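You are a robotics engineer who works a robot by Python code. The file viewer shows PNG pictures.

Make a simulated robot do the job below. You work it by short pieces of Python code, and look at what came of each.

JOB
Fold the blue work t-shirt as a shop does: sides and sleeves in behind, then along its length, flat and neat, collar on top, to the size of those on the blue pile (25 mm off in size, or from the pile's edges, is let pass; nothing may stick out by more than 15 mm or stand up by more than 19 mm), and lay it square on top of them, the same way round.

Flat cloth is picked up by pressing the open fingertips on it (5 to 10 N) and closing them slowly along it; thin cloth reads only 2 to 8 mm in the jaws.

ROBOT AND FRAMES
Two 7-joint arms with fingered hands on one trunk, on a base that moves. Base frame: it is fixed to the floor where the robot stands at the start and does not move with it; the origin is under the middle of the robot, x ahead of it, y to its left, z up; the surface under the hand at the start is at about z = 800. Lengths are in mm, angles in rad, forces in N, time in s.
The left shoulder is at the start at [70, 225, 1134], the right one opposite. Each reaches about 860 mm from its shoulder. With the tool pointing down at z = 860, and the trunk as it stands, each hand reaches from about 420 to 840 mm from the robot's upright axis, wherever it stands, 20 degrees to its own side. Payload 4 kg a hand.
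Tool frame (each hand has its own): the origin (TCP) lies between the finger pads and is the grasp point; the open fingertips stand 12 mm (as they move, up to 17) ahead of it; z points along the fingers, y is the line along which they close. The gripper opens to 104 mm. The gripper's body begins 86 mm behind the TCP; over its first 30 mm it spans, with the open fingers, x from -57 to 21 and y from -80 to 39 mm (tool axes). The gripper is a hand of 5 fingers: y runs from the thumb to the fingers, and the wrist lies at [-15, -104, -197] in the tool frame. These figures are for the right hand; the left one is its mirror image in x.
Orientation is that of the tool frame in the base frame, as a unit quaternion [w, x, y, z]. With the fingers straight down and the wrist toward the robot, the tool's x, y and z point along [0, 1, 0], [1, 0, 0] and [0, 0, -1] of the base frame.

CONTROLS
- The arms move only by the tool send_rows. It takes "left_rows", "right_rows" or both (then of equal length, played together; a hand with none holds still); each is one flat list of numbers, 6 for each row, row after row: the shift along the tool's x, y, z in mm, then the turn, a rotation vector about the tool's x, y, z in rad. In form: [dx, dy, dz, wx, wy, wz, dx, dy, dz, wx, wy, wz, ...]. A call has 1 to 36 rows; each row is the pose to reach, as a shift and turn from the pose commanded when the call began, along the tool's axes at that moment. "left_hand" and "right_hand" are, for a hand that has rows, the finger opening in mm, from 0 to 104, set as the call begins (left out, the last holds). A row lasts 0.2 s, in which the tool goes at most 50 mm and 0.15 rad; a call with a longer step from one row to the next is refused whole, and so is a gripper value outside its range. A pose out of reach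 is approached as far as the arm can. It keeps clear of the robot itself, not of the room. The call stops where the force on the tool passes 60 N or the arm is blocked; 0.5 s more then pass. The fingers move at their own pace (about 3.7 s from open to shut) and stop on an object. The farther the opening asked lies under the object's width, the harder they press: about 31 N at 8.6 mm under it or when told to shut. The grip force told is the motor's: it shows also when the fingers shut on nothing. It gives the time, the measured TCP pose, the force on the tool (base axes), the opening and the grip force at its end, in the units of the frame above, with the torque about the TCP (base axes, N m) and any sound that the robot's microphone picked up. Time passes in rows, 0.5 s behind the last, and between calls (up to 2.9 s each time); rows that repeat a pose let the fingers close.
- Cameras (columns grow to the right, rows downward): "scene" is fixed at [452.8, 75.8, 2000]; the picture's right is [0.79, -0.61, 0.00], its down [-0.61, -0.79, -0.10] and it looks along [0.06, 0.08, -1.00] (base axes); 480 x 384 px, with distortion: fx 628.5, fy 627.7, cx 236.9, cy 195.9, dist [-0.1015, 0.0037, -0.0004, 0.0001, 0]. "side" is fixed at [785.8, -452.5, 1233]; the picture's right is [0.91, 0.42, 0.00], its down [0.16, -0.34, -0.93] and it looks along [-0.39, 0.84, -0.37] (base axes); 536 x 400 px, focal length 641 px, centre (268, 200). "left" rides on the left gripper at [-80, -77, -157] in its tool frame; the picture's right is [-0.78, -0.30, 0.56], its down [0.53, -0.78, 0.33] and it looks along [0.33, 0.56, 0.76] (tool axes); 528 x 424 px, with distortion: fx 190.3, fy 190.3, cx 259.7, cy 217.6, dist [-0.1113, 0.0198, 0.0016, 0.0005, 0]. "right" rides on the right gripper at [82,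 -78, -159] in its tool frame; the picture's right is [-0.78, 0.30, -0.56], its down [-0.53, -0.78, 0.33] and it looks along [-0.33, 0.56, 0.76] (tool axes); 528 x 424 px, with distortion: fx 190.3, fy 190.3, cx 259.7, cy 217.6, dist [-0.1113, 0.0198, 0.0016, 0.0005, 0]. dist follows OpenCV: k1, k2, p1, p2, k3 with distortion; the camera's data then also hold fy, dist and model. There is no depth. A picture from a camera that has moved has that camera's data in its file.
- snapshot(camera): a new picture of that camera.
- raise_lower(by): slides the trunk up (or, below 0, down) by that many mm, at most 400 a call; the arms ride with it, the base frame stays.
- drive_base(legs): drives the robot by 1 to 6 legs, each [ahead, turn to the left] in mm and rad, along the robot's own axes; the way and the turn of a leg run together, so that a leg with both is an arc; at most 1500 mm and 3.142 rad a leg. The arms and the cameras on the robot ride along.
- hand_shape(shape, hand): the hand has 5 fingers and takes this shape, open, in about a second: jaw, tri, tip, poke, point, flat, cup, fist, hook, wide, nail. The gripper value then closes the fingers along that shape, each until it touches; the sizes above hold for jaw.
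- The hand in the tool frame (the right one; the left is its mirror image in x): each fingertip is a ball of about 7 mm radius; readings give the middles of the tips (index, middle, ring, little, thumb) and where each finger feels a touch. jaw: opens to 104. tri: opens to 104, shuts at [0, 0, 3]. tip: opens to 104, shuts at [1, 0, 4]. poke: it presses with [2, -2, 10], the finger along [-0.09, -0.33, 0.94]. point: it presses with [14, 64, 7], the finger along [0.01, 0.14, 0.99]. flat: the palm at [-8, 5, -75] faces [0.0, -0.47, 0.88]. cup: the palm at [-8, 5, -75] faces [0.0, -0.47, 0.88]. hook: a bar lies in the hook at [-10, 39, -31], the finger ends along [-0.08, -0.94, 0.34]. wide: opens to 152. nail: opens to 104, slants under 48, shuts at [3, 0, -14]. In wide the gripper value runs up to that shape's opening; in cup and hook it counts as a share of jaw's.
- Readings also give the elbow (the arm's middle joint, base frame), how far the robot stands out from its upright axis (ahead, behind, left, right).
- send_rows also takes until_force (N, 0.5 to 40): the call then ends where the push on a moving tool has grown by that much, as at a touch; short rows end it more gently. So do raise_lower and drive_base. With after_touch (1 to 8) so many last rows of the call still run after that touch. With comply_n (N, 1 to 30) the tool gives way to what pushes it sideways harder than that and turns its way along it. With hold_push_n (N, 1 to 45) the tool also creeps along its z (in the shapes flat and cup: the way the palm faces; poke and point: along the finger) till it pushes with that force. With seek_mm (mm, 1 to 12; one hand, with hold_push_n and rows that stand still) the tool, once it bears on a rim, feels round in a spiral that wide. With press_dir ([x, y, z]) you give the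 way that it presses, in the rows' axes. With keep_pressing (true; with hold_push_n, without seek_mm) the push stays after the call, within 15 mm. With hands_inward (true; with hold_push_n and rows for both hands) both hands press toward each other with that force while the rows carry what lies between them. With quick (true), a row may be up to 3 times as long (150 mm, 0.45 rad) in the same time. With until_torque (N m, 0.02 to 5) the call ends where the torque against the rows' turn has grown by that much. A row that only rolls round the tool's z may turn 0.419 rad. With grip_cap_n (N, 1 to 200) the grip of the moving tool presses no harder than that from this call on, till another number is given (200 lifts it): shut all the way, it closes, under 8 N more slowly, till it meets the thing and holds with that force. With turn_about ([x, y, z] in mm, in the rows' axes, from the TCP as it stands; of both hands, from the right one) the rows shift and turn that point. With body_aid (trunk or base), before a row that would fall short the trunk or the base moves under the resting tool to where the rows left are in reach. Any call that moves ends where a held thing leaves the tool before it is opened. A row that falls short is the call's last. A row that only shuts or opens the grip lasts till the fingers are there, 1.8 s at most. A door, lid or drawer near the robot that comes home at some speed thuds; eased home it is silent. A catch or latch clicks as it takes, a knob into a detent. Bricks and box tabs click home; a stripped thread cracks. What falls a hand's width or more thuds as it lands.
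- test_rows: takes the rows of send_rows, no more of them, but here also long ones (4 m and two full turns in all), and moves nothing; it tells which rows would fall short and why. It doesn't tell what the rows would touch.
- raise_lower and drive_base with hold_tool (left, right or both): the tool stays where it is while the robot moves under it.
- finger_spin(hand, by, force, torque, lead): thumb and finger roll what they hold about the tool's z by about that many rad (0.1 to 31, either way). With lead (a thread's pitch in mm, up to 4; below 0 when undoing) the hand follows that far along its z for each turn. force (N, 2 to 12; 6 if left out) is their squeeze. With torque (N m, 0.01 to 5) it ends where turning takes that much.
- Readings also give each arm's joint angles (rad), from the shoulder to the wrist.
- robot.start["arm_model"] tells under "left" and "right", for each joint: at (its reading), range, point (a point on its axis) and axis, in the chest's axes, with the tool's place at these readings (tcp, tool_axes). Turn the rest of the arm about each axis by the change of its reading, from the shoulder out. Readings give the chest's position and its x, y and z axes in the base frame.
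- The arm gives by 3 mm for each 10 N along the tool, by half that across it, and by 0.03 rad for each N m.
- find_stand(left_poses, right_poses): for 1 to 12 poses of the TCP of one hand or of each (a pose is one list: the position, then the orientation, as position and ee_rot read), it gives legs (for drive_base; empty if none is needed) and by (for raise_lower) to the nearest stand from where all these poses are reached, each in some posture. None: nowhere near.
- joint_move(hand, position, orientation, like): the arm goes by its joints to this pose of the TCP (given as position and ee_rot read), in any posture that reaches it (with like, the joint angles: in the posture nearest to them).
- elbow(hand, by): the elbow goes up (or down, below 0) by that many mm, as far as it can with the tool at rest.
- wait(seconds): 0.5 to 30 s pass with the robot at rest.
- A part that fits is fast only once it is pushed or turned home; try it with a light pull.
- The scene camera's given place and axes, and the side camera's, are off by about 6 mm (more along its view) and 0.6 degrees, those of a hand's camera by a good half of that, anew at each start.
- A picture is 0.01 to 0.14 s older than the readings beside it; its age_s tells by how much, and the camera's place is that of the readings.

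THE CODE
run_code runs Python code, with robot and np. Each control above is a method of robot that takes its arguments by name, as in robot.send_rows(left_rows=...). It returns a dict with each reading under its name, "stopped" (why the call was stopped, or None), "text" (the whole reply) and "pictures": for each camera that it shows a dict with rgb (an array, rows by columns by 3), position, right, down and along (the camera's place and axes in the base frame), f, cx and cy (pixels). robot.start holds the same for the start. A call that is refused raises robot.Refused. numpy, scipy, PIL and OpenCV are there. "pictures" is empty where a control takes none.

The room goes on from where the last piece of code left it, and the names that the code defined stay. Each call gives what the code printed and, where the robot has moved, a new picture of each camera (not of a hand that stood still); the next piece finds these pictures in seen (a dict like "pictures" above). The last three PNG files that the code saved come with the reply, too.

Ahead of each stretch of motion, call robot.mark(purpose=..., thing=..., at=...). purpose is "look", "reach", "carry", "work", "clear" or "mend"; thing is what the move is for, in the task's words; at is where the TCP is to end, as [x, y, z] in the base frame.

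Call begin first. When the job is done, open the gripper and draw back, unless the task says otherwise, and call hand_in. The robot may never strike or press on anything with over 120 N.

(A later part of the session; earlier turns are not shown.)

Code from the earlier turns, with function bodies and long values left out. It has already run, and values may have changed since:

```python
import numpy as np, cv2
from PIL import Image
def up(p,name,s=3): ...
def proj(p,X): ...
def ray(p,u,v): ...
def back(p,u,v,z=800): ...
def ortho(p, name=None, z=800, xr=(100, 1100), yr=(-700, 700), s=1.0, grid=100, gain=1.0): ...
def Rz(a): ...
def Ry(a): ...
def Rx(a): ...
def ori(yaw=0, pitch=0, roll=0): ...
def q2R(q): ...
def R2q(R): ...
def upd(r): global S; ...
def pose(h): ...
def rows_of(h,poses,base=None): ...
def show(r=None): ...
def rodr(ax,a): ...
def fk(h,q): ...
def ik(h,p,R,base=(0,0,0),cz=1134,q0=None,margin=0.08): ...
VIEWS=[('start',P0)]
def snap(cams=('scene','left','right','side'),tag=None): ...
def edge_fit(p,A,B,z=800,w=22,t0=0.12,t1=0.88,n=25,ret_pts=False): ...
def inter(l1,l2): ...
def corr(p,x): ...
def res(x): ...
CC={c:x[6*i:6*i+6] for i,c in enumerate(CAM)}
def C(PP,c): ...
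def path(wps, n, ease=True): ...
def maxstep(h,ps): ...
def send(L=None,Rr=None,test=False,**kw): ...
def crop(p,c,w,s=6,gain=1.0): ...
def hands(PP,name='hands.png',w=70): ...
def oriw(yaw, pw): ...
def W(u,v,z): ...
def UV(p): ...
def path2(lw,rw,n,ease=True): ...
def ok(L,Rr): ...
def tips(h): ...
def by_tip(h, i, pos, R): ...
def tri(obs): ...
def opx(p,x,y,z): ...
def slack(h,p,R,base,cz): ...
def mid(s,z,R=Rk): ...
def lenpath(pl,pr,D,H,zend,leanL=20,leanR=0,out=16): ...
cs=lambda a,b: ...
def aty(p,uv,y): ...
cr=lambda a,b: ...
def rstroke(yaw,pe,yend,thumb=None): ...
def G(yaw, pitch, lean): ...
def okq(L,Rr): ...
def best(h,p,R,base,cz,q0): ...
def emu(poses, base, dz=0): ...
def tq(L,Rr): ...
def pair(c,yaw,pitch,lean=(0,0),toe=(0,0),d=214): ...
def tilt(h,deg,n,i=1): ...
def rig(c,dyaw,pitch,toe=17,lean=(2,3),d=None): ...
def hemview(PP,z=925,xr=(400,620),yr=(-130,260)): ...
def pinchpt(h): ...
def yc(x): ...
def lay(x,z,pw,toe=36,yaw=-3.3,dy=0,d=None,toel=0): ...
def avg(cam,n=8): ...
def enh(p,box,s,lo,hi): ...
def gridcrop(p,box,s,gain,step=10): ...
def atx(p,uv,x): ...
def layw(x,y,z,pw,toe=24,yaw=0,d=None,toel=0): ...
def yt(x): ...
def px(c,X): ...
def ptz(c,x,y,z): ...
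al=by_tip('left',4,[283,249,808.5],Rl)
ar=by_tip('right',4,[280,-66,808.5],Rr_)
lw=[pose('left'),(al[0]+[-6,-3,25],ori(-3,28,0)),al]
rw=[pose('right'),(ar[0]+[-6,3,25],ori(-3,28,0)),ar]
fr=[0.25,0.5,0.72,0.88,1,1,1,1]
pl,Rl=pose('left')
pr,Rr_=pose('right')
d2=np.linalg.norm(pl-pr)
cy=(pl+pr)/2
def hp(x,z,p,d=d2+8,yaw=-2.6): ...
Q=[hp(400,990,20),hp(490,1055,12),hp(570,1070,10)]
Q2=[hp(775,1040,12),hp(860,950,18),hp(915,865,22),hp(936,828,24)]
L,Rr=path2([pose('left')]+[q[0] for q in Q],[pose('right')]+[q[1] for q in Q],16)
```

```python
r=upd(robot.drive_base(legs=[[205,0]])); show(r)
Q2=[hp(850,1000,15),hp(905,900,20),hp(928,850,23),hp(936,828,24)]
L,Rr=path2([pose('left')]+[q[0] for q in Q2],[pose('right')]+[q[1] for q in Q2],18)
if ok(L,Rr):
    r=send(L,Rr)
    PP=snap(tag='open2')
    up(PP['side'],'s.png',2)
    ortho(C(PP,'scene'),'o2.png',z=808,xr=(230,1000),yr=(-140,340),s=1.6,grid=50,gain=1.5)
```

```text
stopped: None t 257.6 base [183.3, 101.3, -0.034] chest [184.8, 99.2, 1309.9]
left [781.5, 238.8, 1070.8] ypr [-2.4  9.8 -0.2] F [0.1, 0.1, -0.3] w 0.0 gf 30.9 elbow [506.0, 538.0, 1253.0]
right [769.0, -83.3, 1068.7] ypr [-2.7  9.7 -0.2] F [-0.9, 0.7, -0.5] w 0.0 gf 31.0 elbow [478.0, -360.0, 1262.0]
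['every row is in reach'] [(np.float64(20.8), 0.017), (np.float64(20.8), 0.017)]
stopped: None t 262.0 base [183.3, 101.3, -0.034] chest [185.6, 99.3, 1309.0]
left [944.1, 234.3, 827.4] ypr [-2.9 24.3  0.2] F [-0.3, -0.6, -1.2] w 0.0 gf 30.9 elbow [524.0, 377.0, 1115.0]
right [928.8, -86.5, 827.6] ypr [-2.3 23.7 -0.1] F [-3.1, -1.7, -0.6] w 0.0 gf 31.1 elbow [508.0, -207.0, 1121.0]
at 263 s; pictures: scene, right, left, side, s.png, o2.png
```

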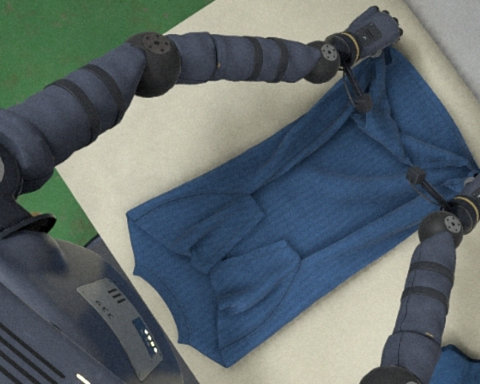

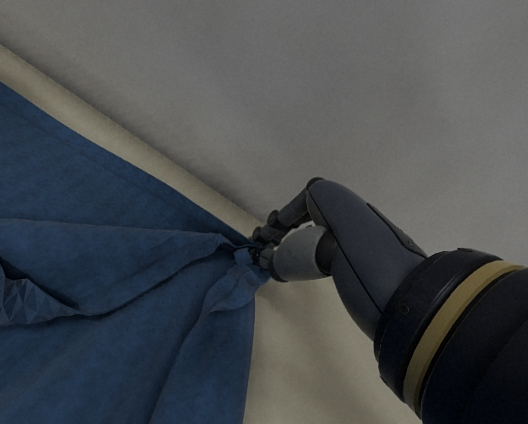

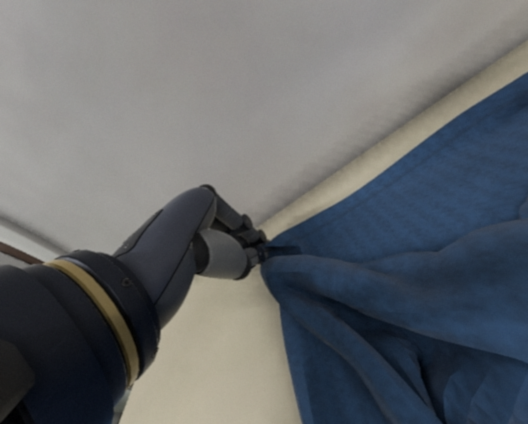

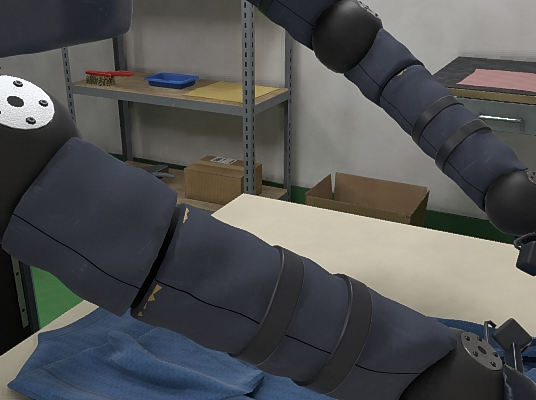

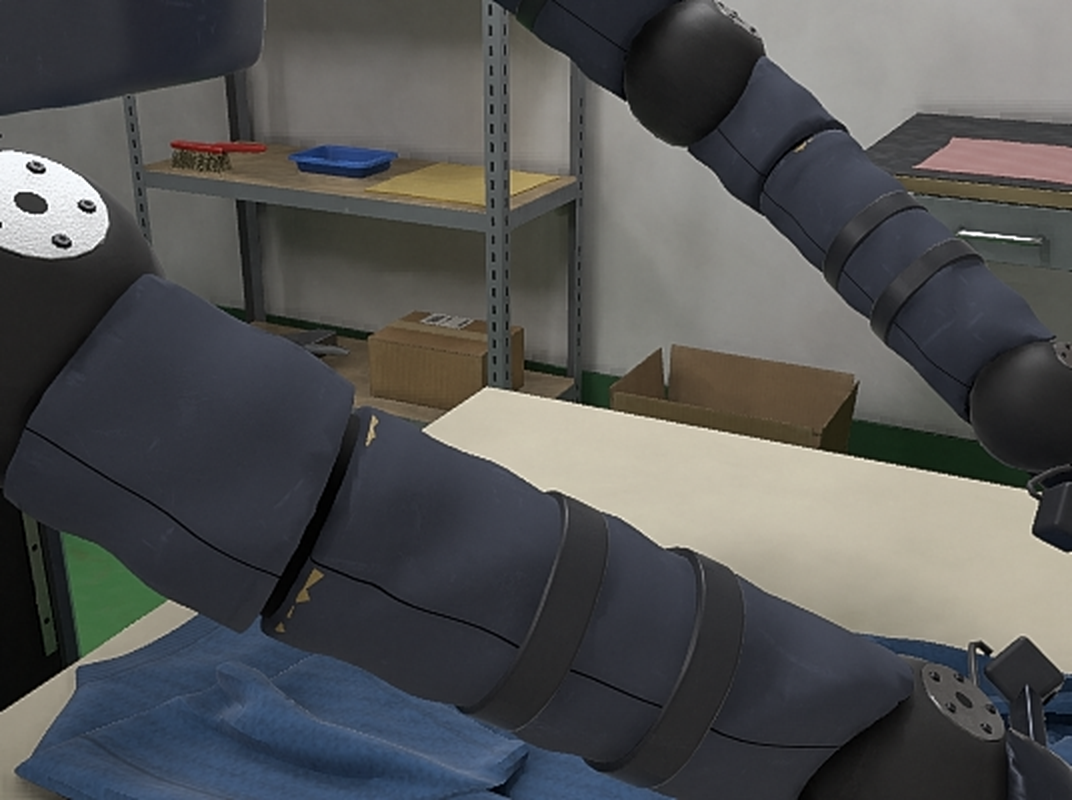

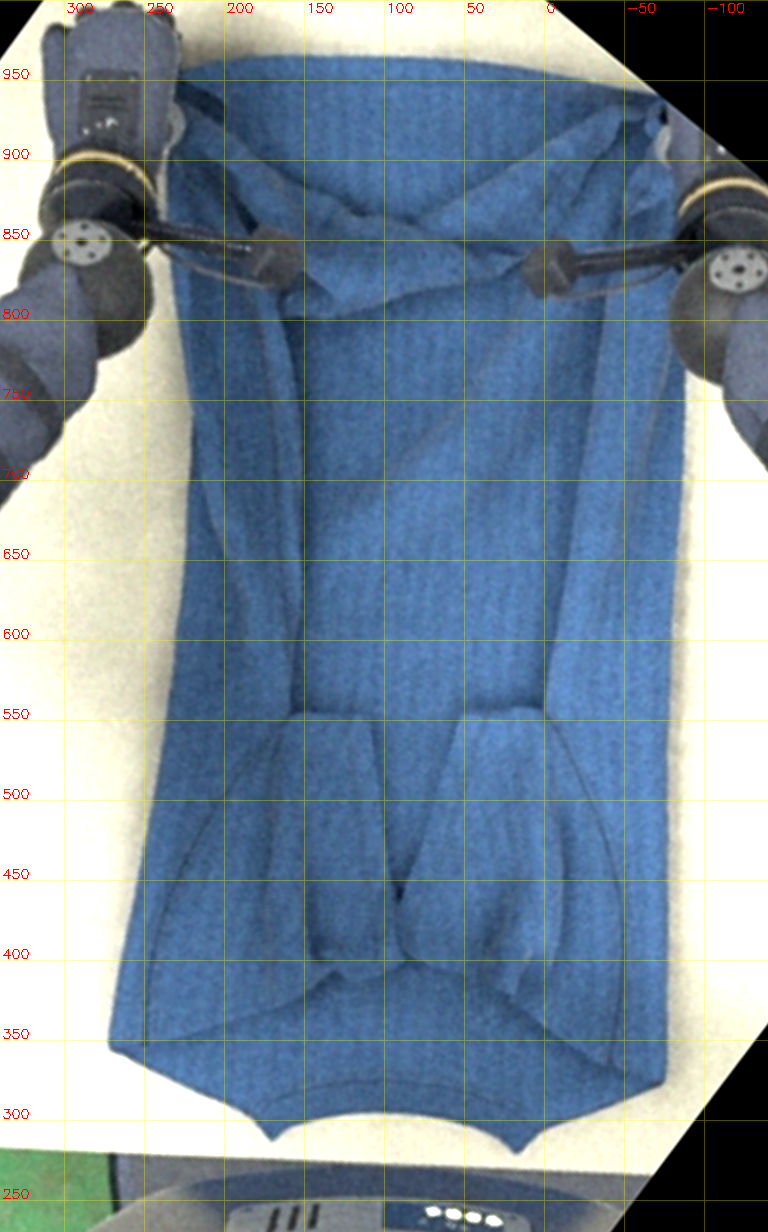

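```python
la=avg('left',6); ra=avg('right',6); sa=avg('scene',6)
Image.fromarray(gridcrop(la,(240,140,528,424),4,2.4)).save('l.png')
Image.fromarray(gridcrop(ra,(0,140,300,424),4,3.6)).save('r.png')
ortho(corr(sa,CC['scene']),'o2.png',z=812,xr=(720,1000),yr=(-120,290),s=3.5,grid=50,gain=1.9)
```

```text
left noise 4.57
right noise 3.11
scene noise 2.26
at 263 s; pictures: l.png, r.png, o2.png
```

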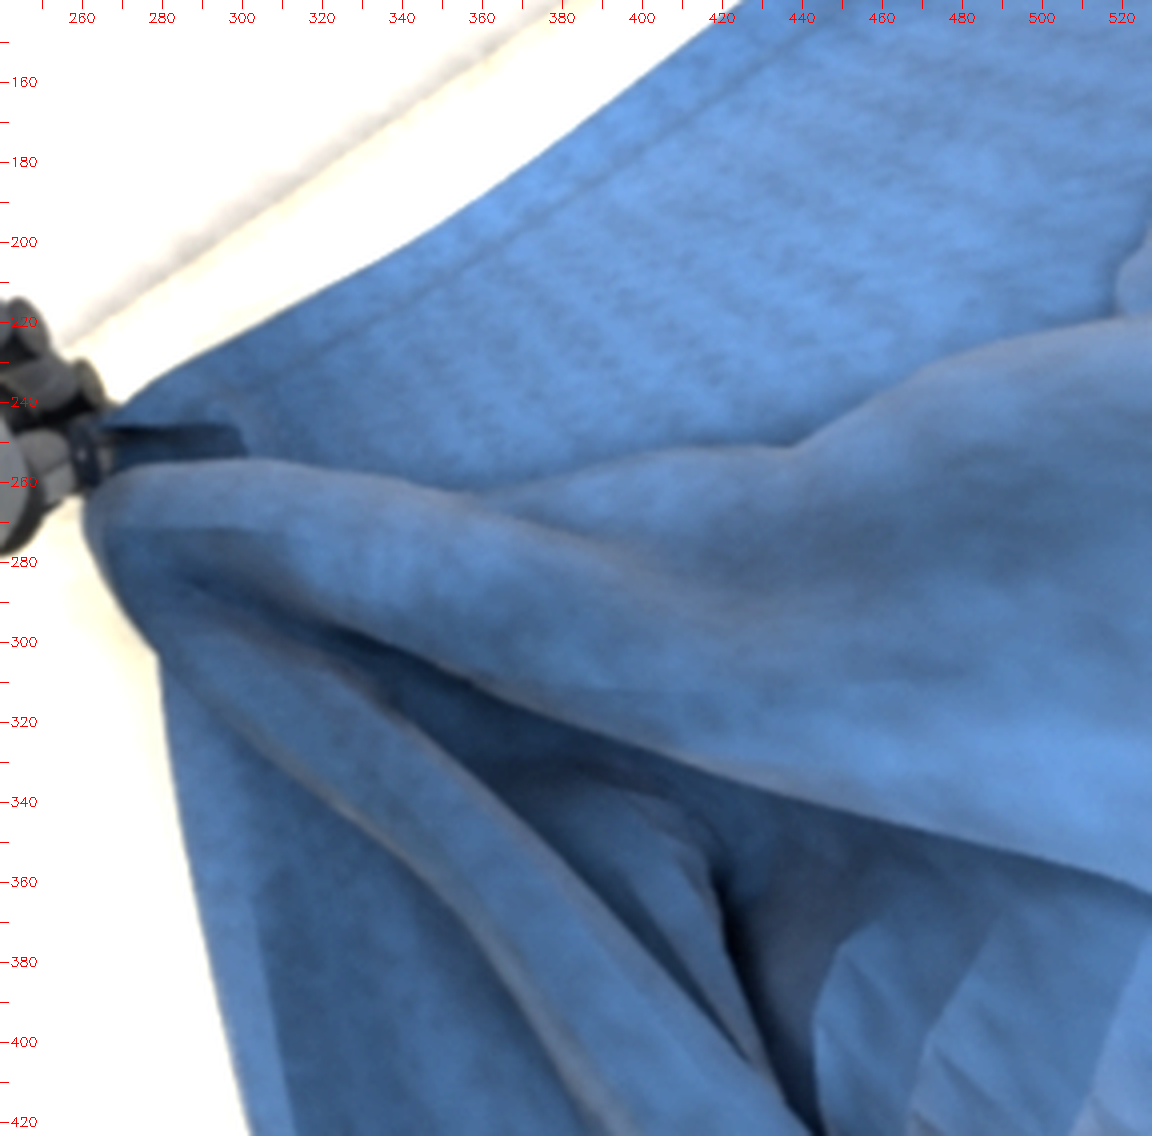

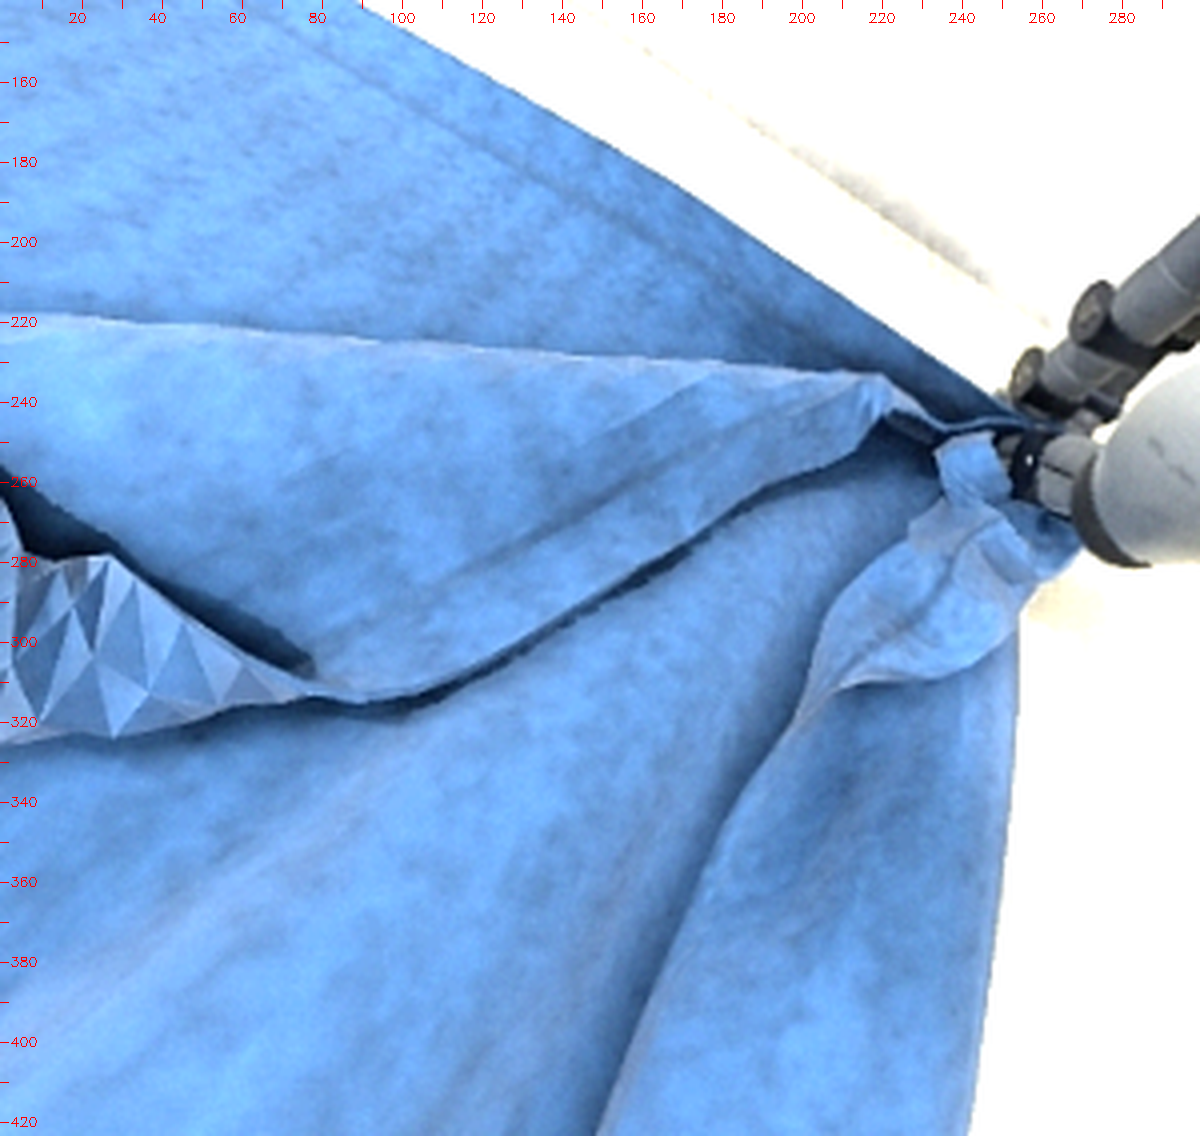

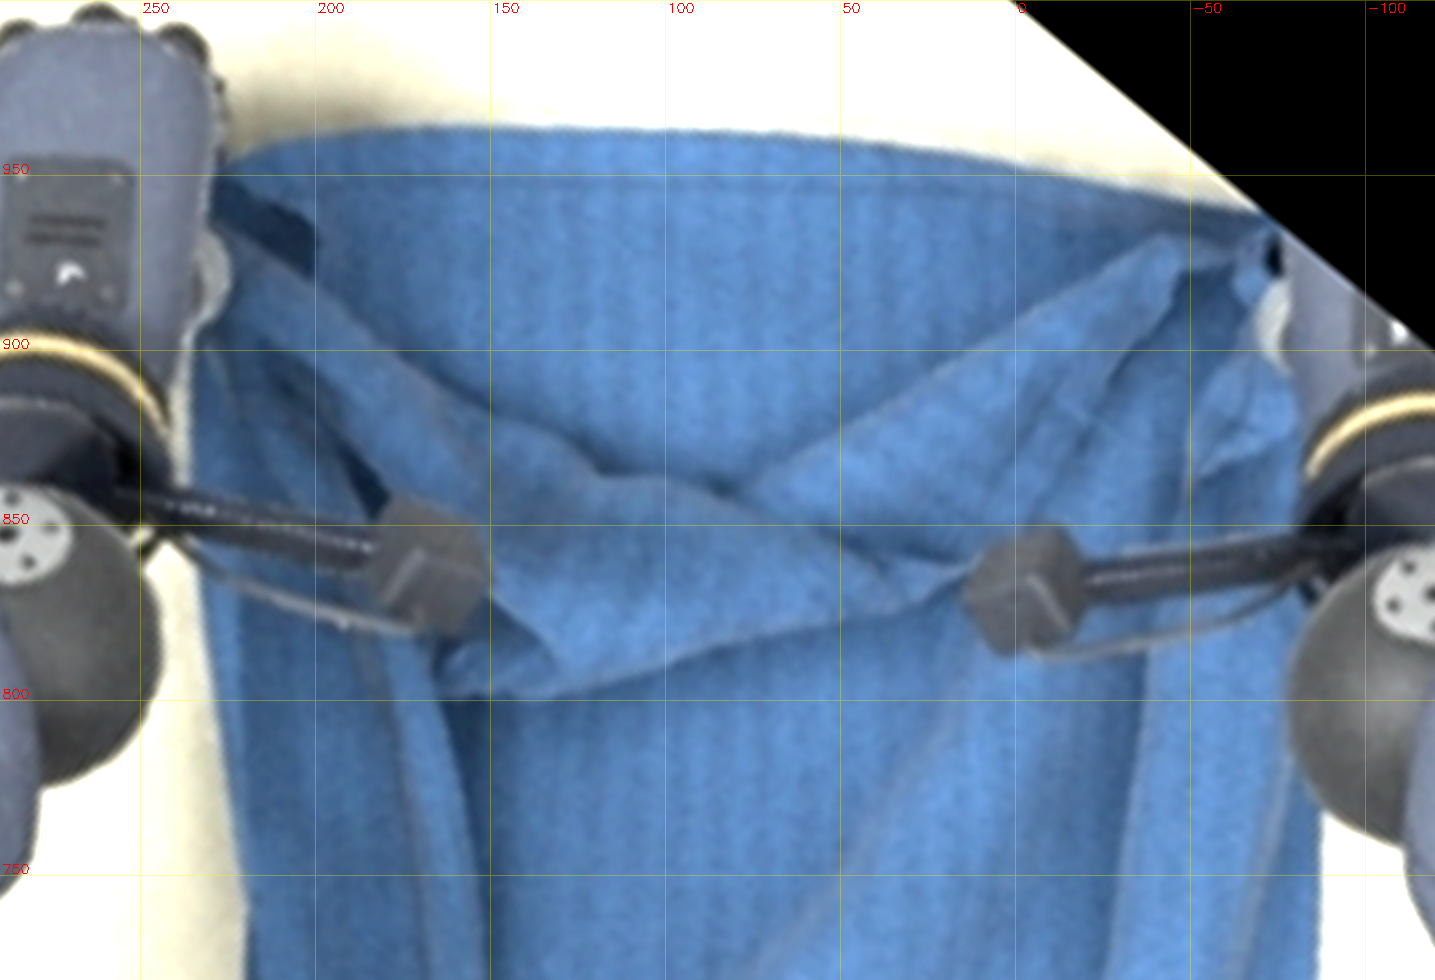

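```python
robot.mark(purpose='mend',thing='hem of the blue t-shirt',at=[860,215,905])
pl,Rl=pose('left')
lw=[(pl,Rl),(pl+[4,2,2],Rl),(pl+[10,10,22],ori(-3,20,0)),([930,245,890],ori(-5,8,0)),([860,215,905],ori(-10,-10,0))]
L=path(lw[:3],6,ease=False)+path(lw[2:],10)
if ok(L,None):
    r=send(L,None,left_hand=30)
    PP=snap(tag='hemlook')
    la=avg('left',6); sa=avg('scene',4)
    a=ortho(corr(sa,CC['scene']),None,z=815,xr=(700,1000),yr=(-60,290),s=2.6,grid=50,gain=1.9)
    b=ortho(corr(la,CC['left']),None,z=815,xr=(700,1000),yr=(-60,290),s=2.6,grid=50,gain=2.2)
    Image.fromarray(np.hstack([a,b])).save('o2.png')
    Image.fromarray(gridcrop(la,(220,90,528,424),3,2.2)).save('l.png')
```

```text
['every row is in reach'] [(np.float64(14.9), 0.066)]
stopped: None t 266.4 base [183.3, 101.3, -0.034] chest [185.5, 99.3, 1309.2]
left [860.1, 214.6, 906.2] ypr [-10.   -9.9  -0.2] F [0.4, -2.0, -1.3] w 31.0 gf 0.0 elbow [565.0, 423.0, 1222.0]
right [928.6, -86.6, 827.7] ypr [-2.4 23.8 -0.1] F [-2.8, -1.9, -0.5] w 0.0 gf 31.3 elbow [508.0, -207.0, 1121.0]
left noise 2.0
scene noise 2.07
at 266 s; pictures: scene, left, side, o2.png, l.png
```

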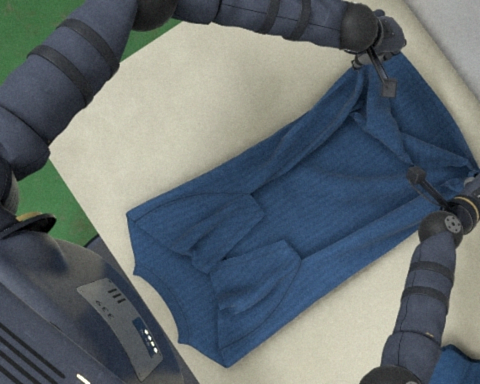

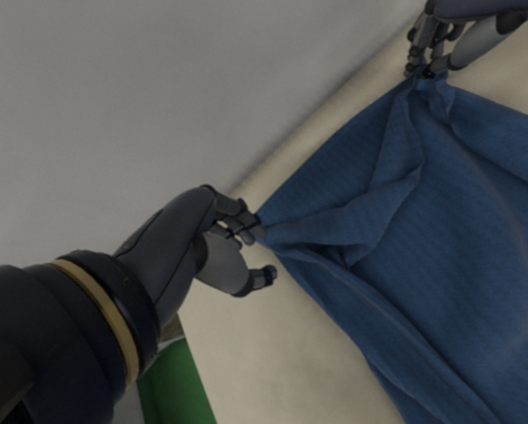

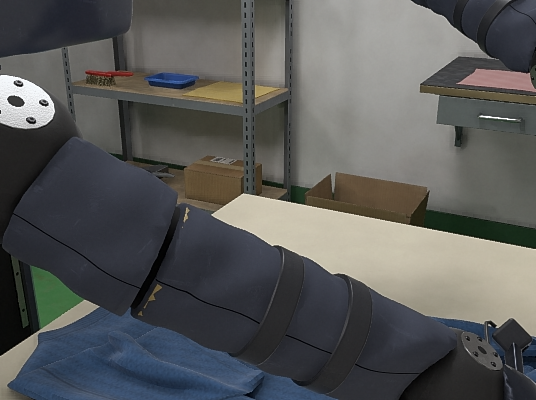

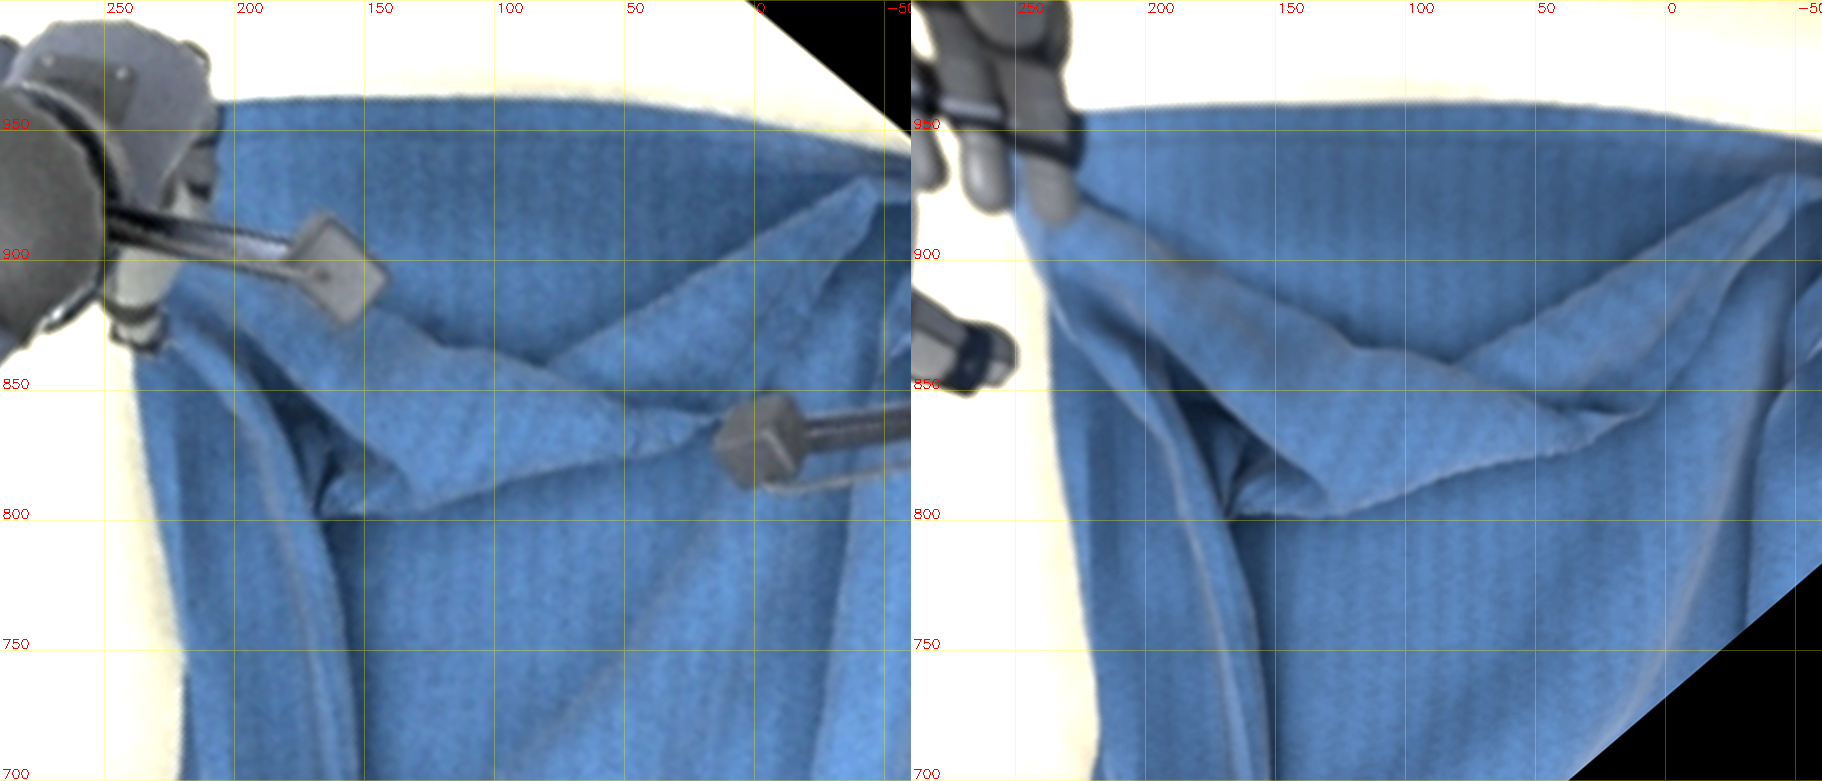

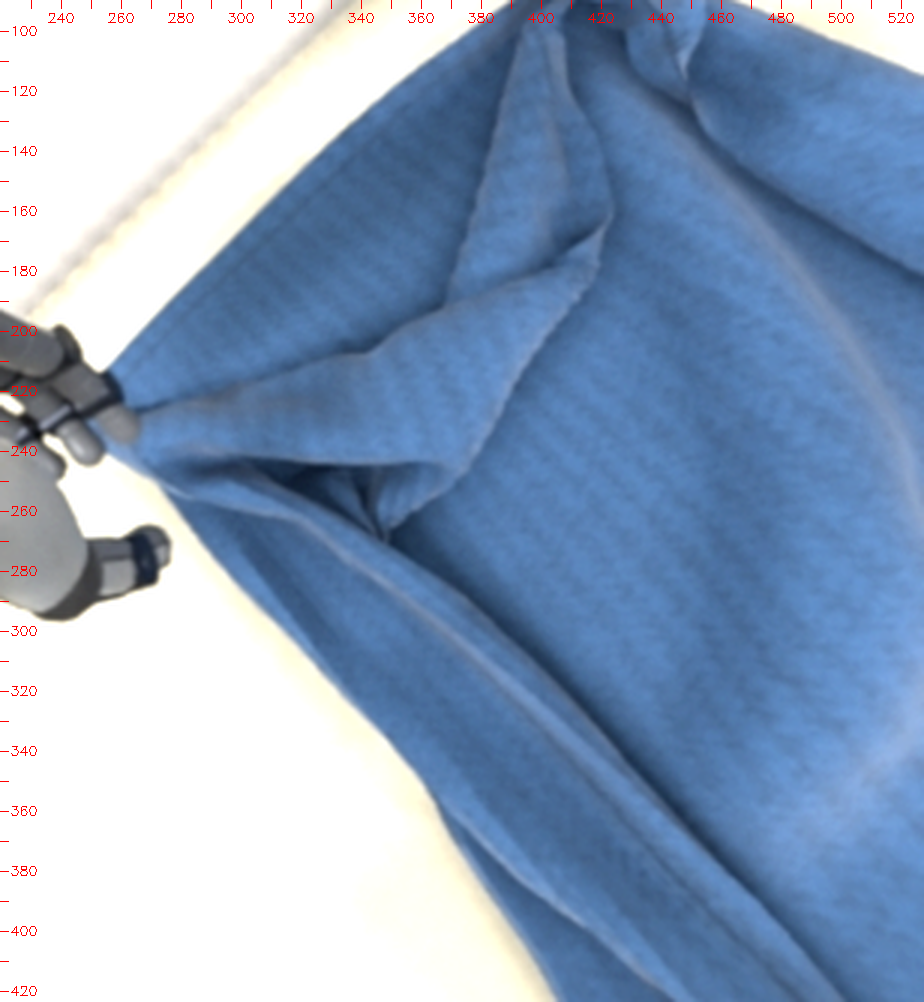

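```python
tg={t:d for t,d in VIEWS}
l1=C(tg['open2'],'left'); l2=corr(la,CC['left']); sc=corr(sa,CC['scene']); ra=avg('right',6); rc=corr(ra,CC['right'])
print(l1['position'],l2['position'],rc['position'])
print('gap apex',tri([(l1,(283,285)),(l2,(293,244))]))
print('band kink',tri([(l1,(440,252)),(l2,(343,207))]))
print('band left',tri([(l1,(262,268)),(l2,(256,237))]))
def sweep(cams,name,xr,yr,zs,s=3):
    rows=[]
    for c,g in cams: rows.append(np.hstack([ortho(c,None,z=z,xr=xr,yr=yr,s=s,grid=20,gain=g) for z in zs]))
    Image.fromarray(np.vstack(rows)).save(name)
sweep([(l1,2.6),(l2,2.2),(C(tg['open2'],'scene'),1.9)],'o.png',(820,970),(130,270),(812,822,832,842),s=3)
Image.fromarray(gridcrop(la,(240,205,340,285),10,2.4)).save('l.png')
```

```text
right noise 2.28
[799.40357675 157.73565434 942.99316393] [ 795.4228296   142.37671898 1081.49081283] [7.98371361e+02 1.04976361e-01 9.38665946e+02]
gap apex (array([854.4, 191.4, 877.2]), [1.2, 1.2])
band kink (array([865.1, 117.8, 816.3]), [0.8, 0.8])
band left (array([913.2, 234.4, 837.5]), [4.1, 4.1])
at 266 s; pictures: o.png, l.png
```

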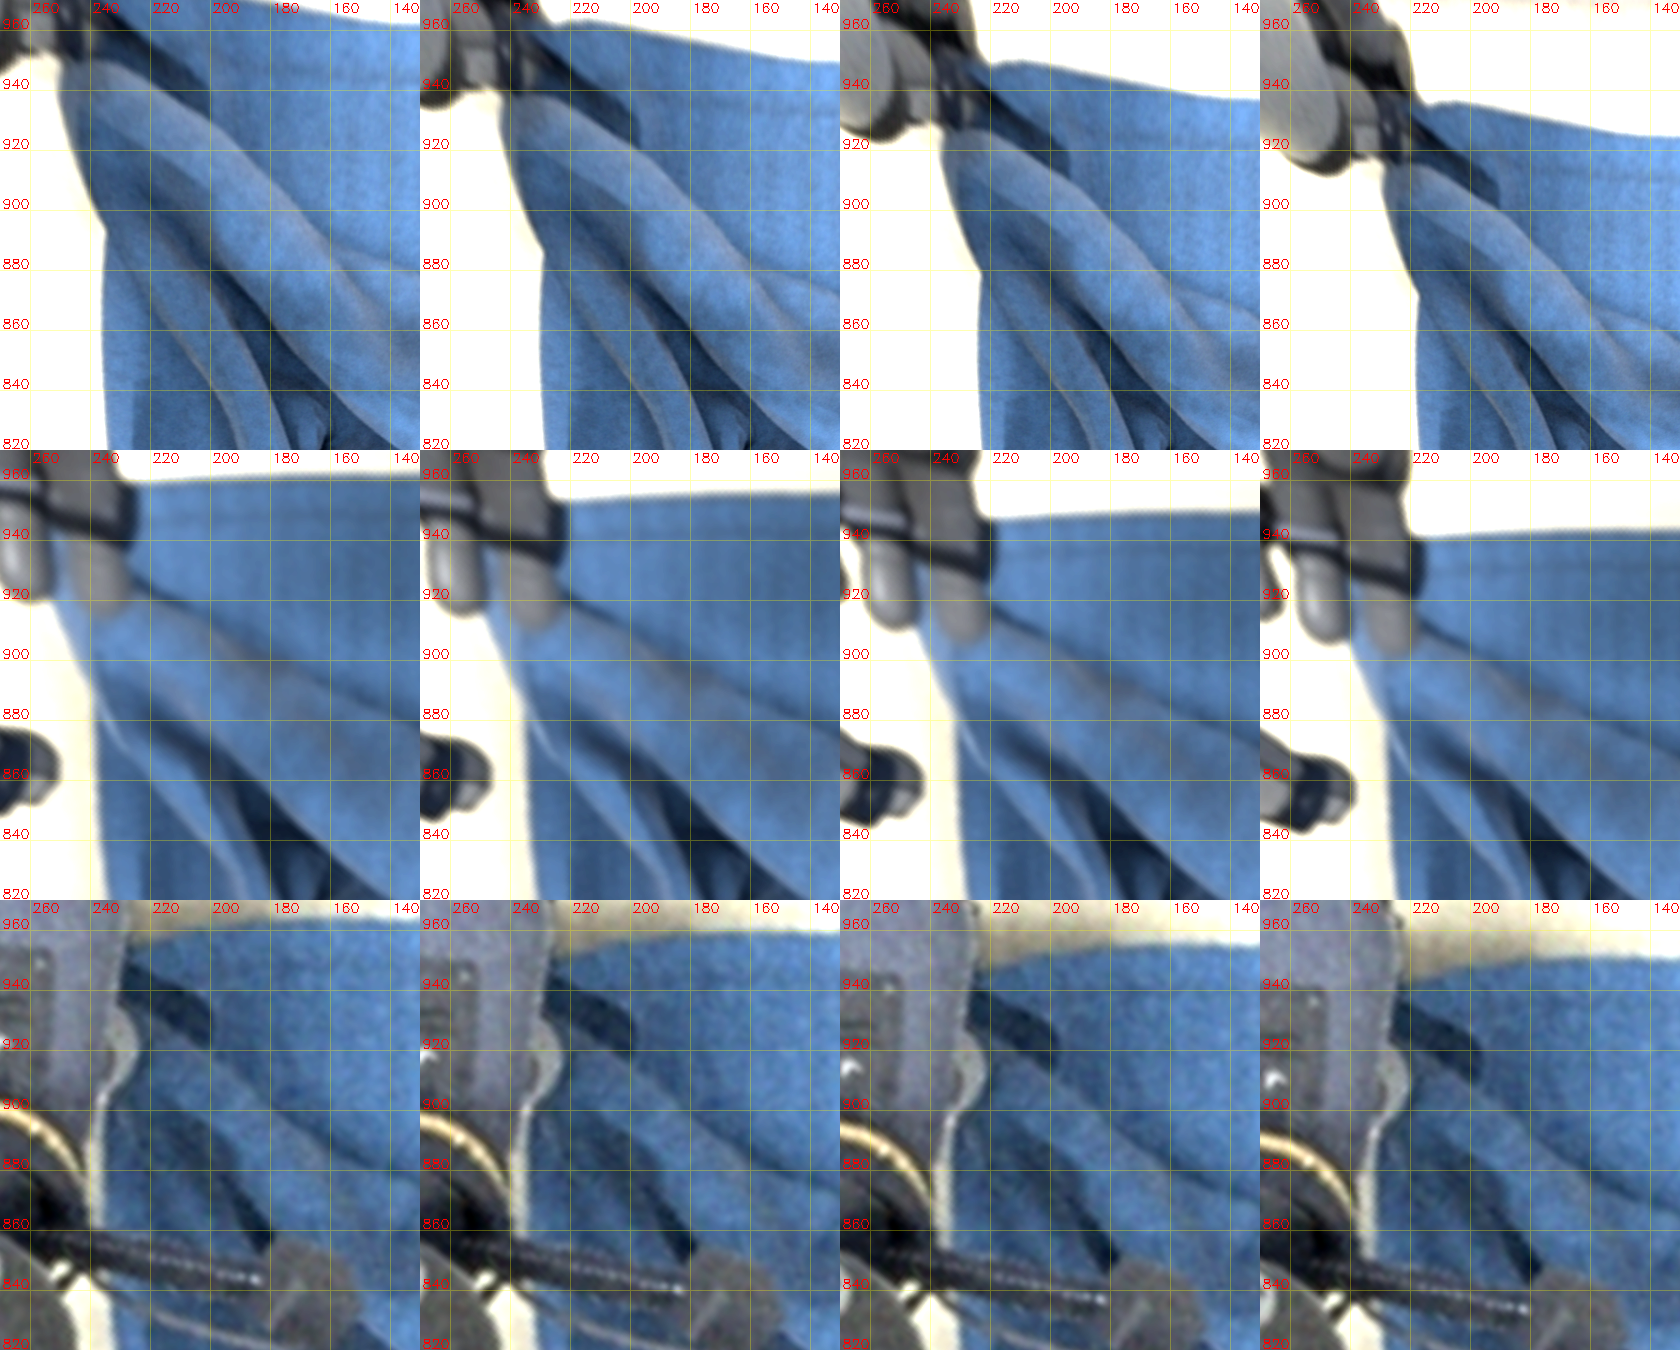

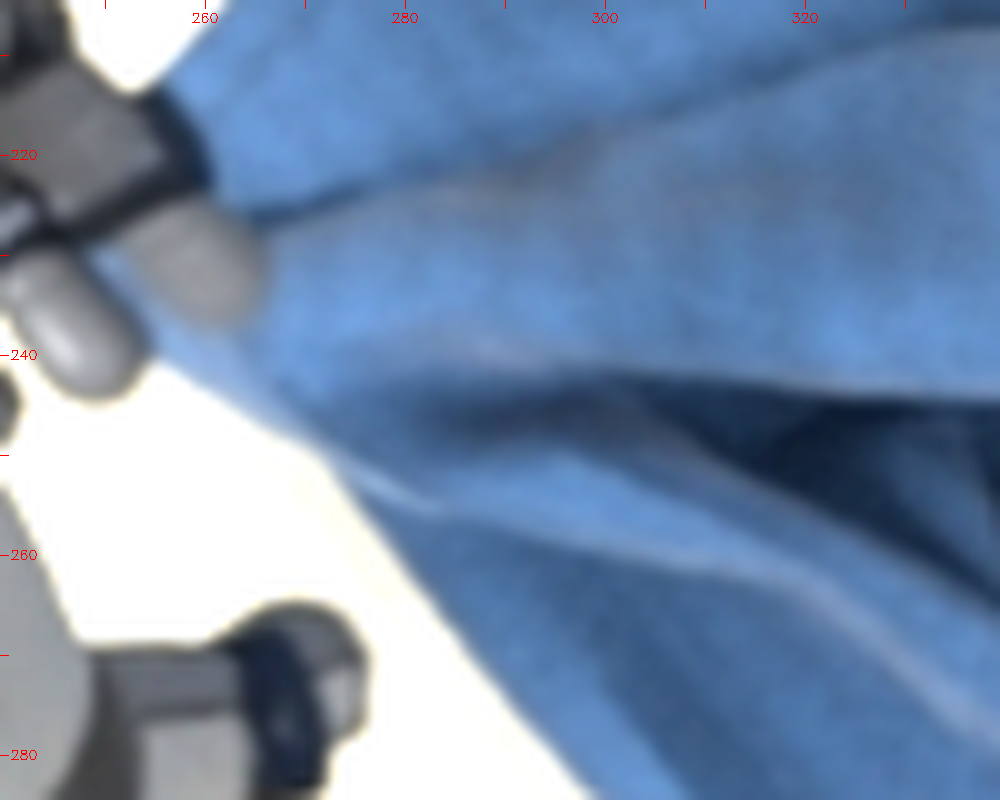

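```python
def hpass(p,box,s,sig=3,k=14):
    g=p['f32'].mean(2).astype(np.float32) if 'f32' in p else p['rgb'].mean(2).astype(np.float32)
    g=np.log(g+5); h=g-cv2.GaussianBlur(g,(0,0),sig)
    h=cv2.resize(h[box[1]:box[3],box[0]:box[2]],None,fx=s,fy=s,interpolation=cv2.INTER_CUBIC)
    b=cv2.resize(g[box[1]:box[3],box[0]:box[2]],None,fx=s,fy=s,interpolation=cv2.INTER_CUBIC)
    return np.clip(128+h*k*100+(b-np.median(b))*120,0,255).astype(np.uint8)
la=avg('left',24); ra=avg('right',12); sa=avg('scene',24)
Image.fromarray(hpass(la,(250,80,480,380),5,2.0,18)).save('l.png')
Image.fromarray(hpass(sa,(320,60,480,200),9,1.5,16)).save('s.png')
Image.fromarray(hpass(ra,(0,190,280,400),5,3,10)).save('r.png')
```

```text
left noise 5.01
right noise 4.3
scene noise 2.51
at 266 s; pictures: l.png, s.png, r.png
```

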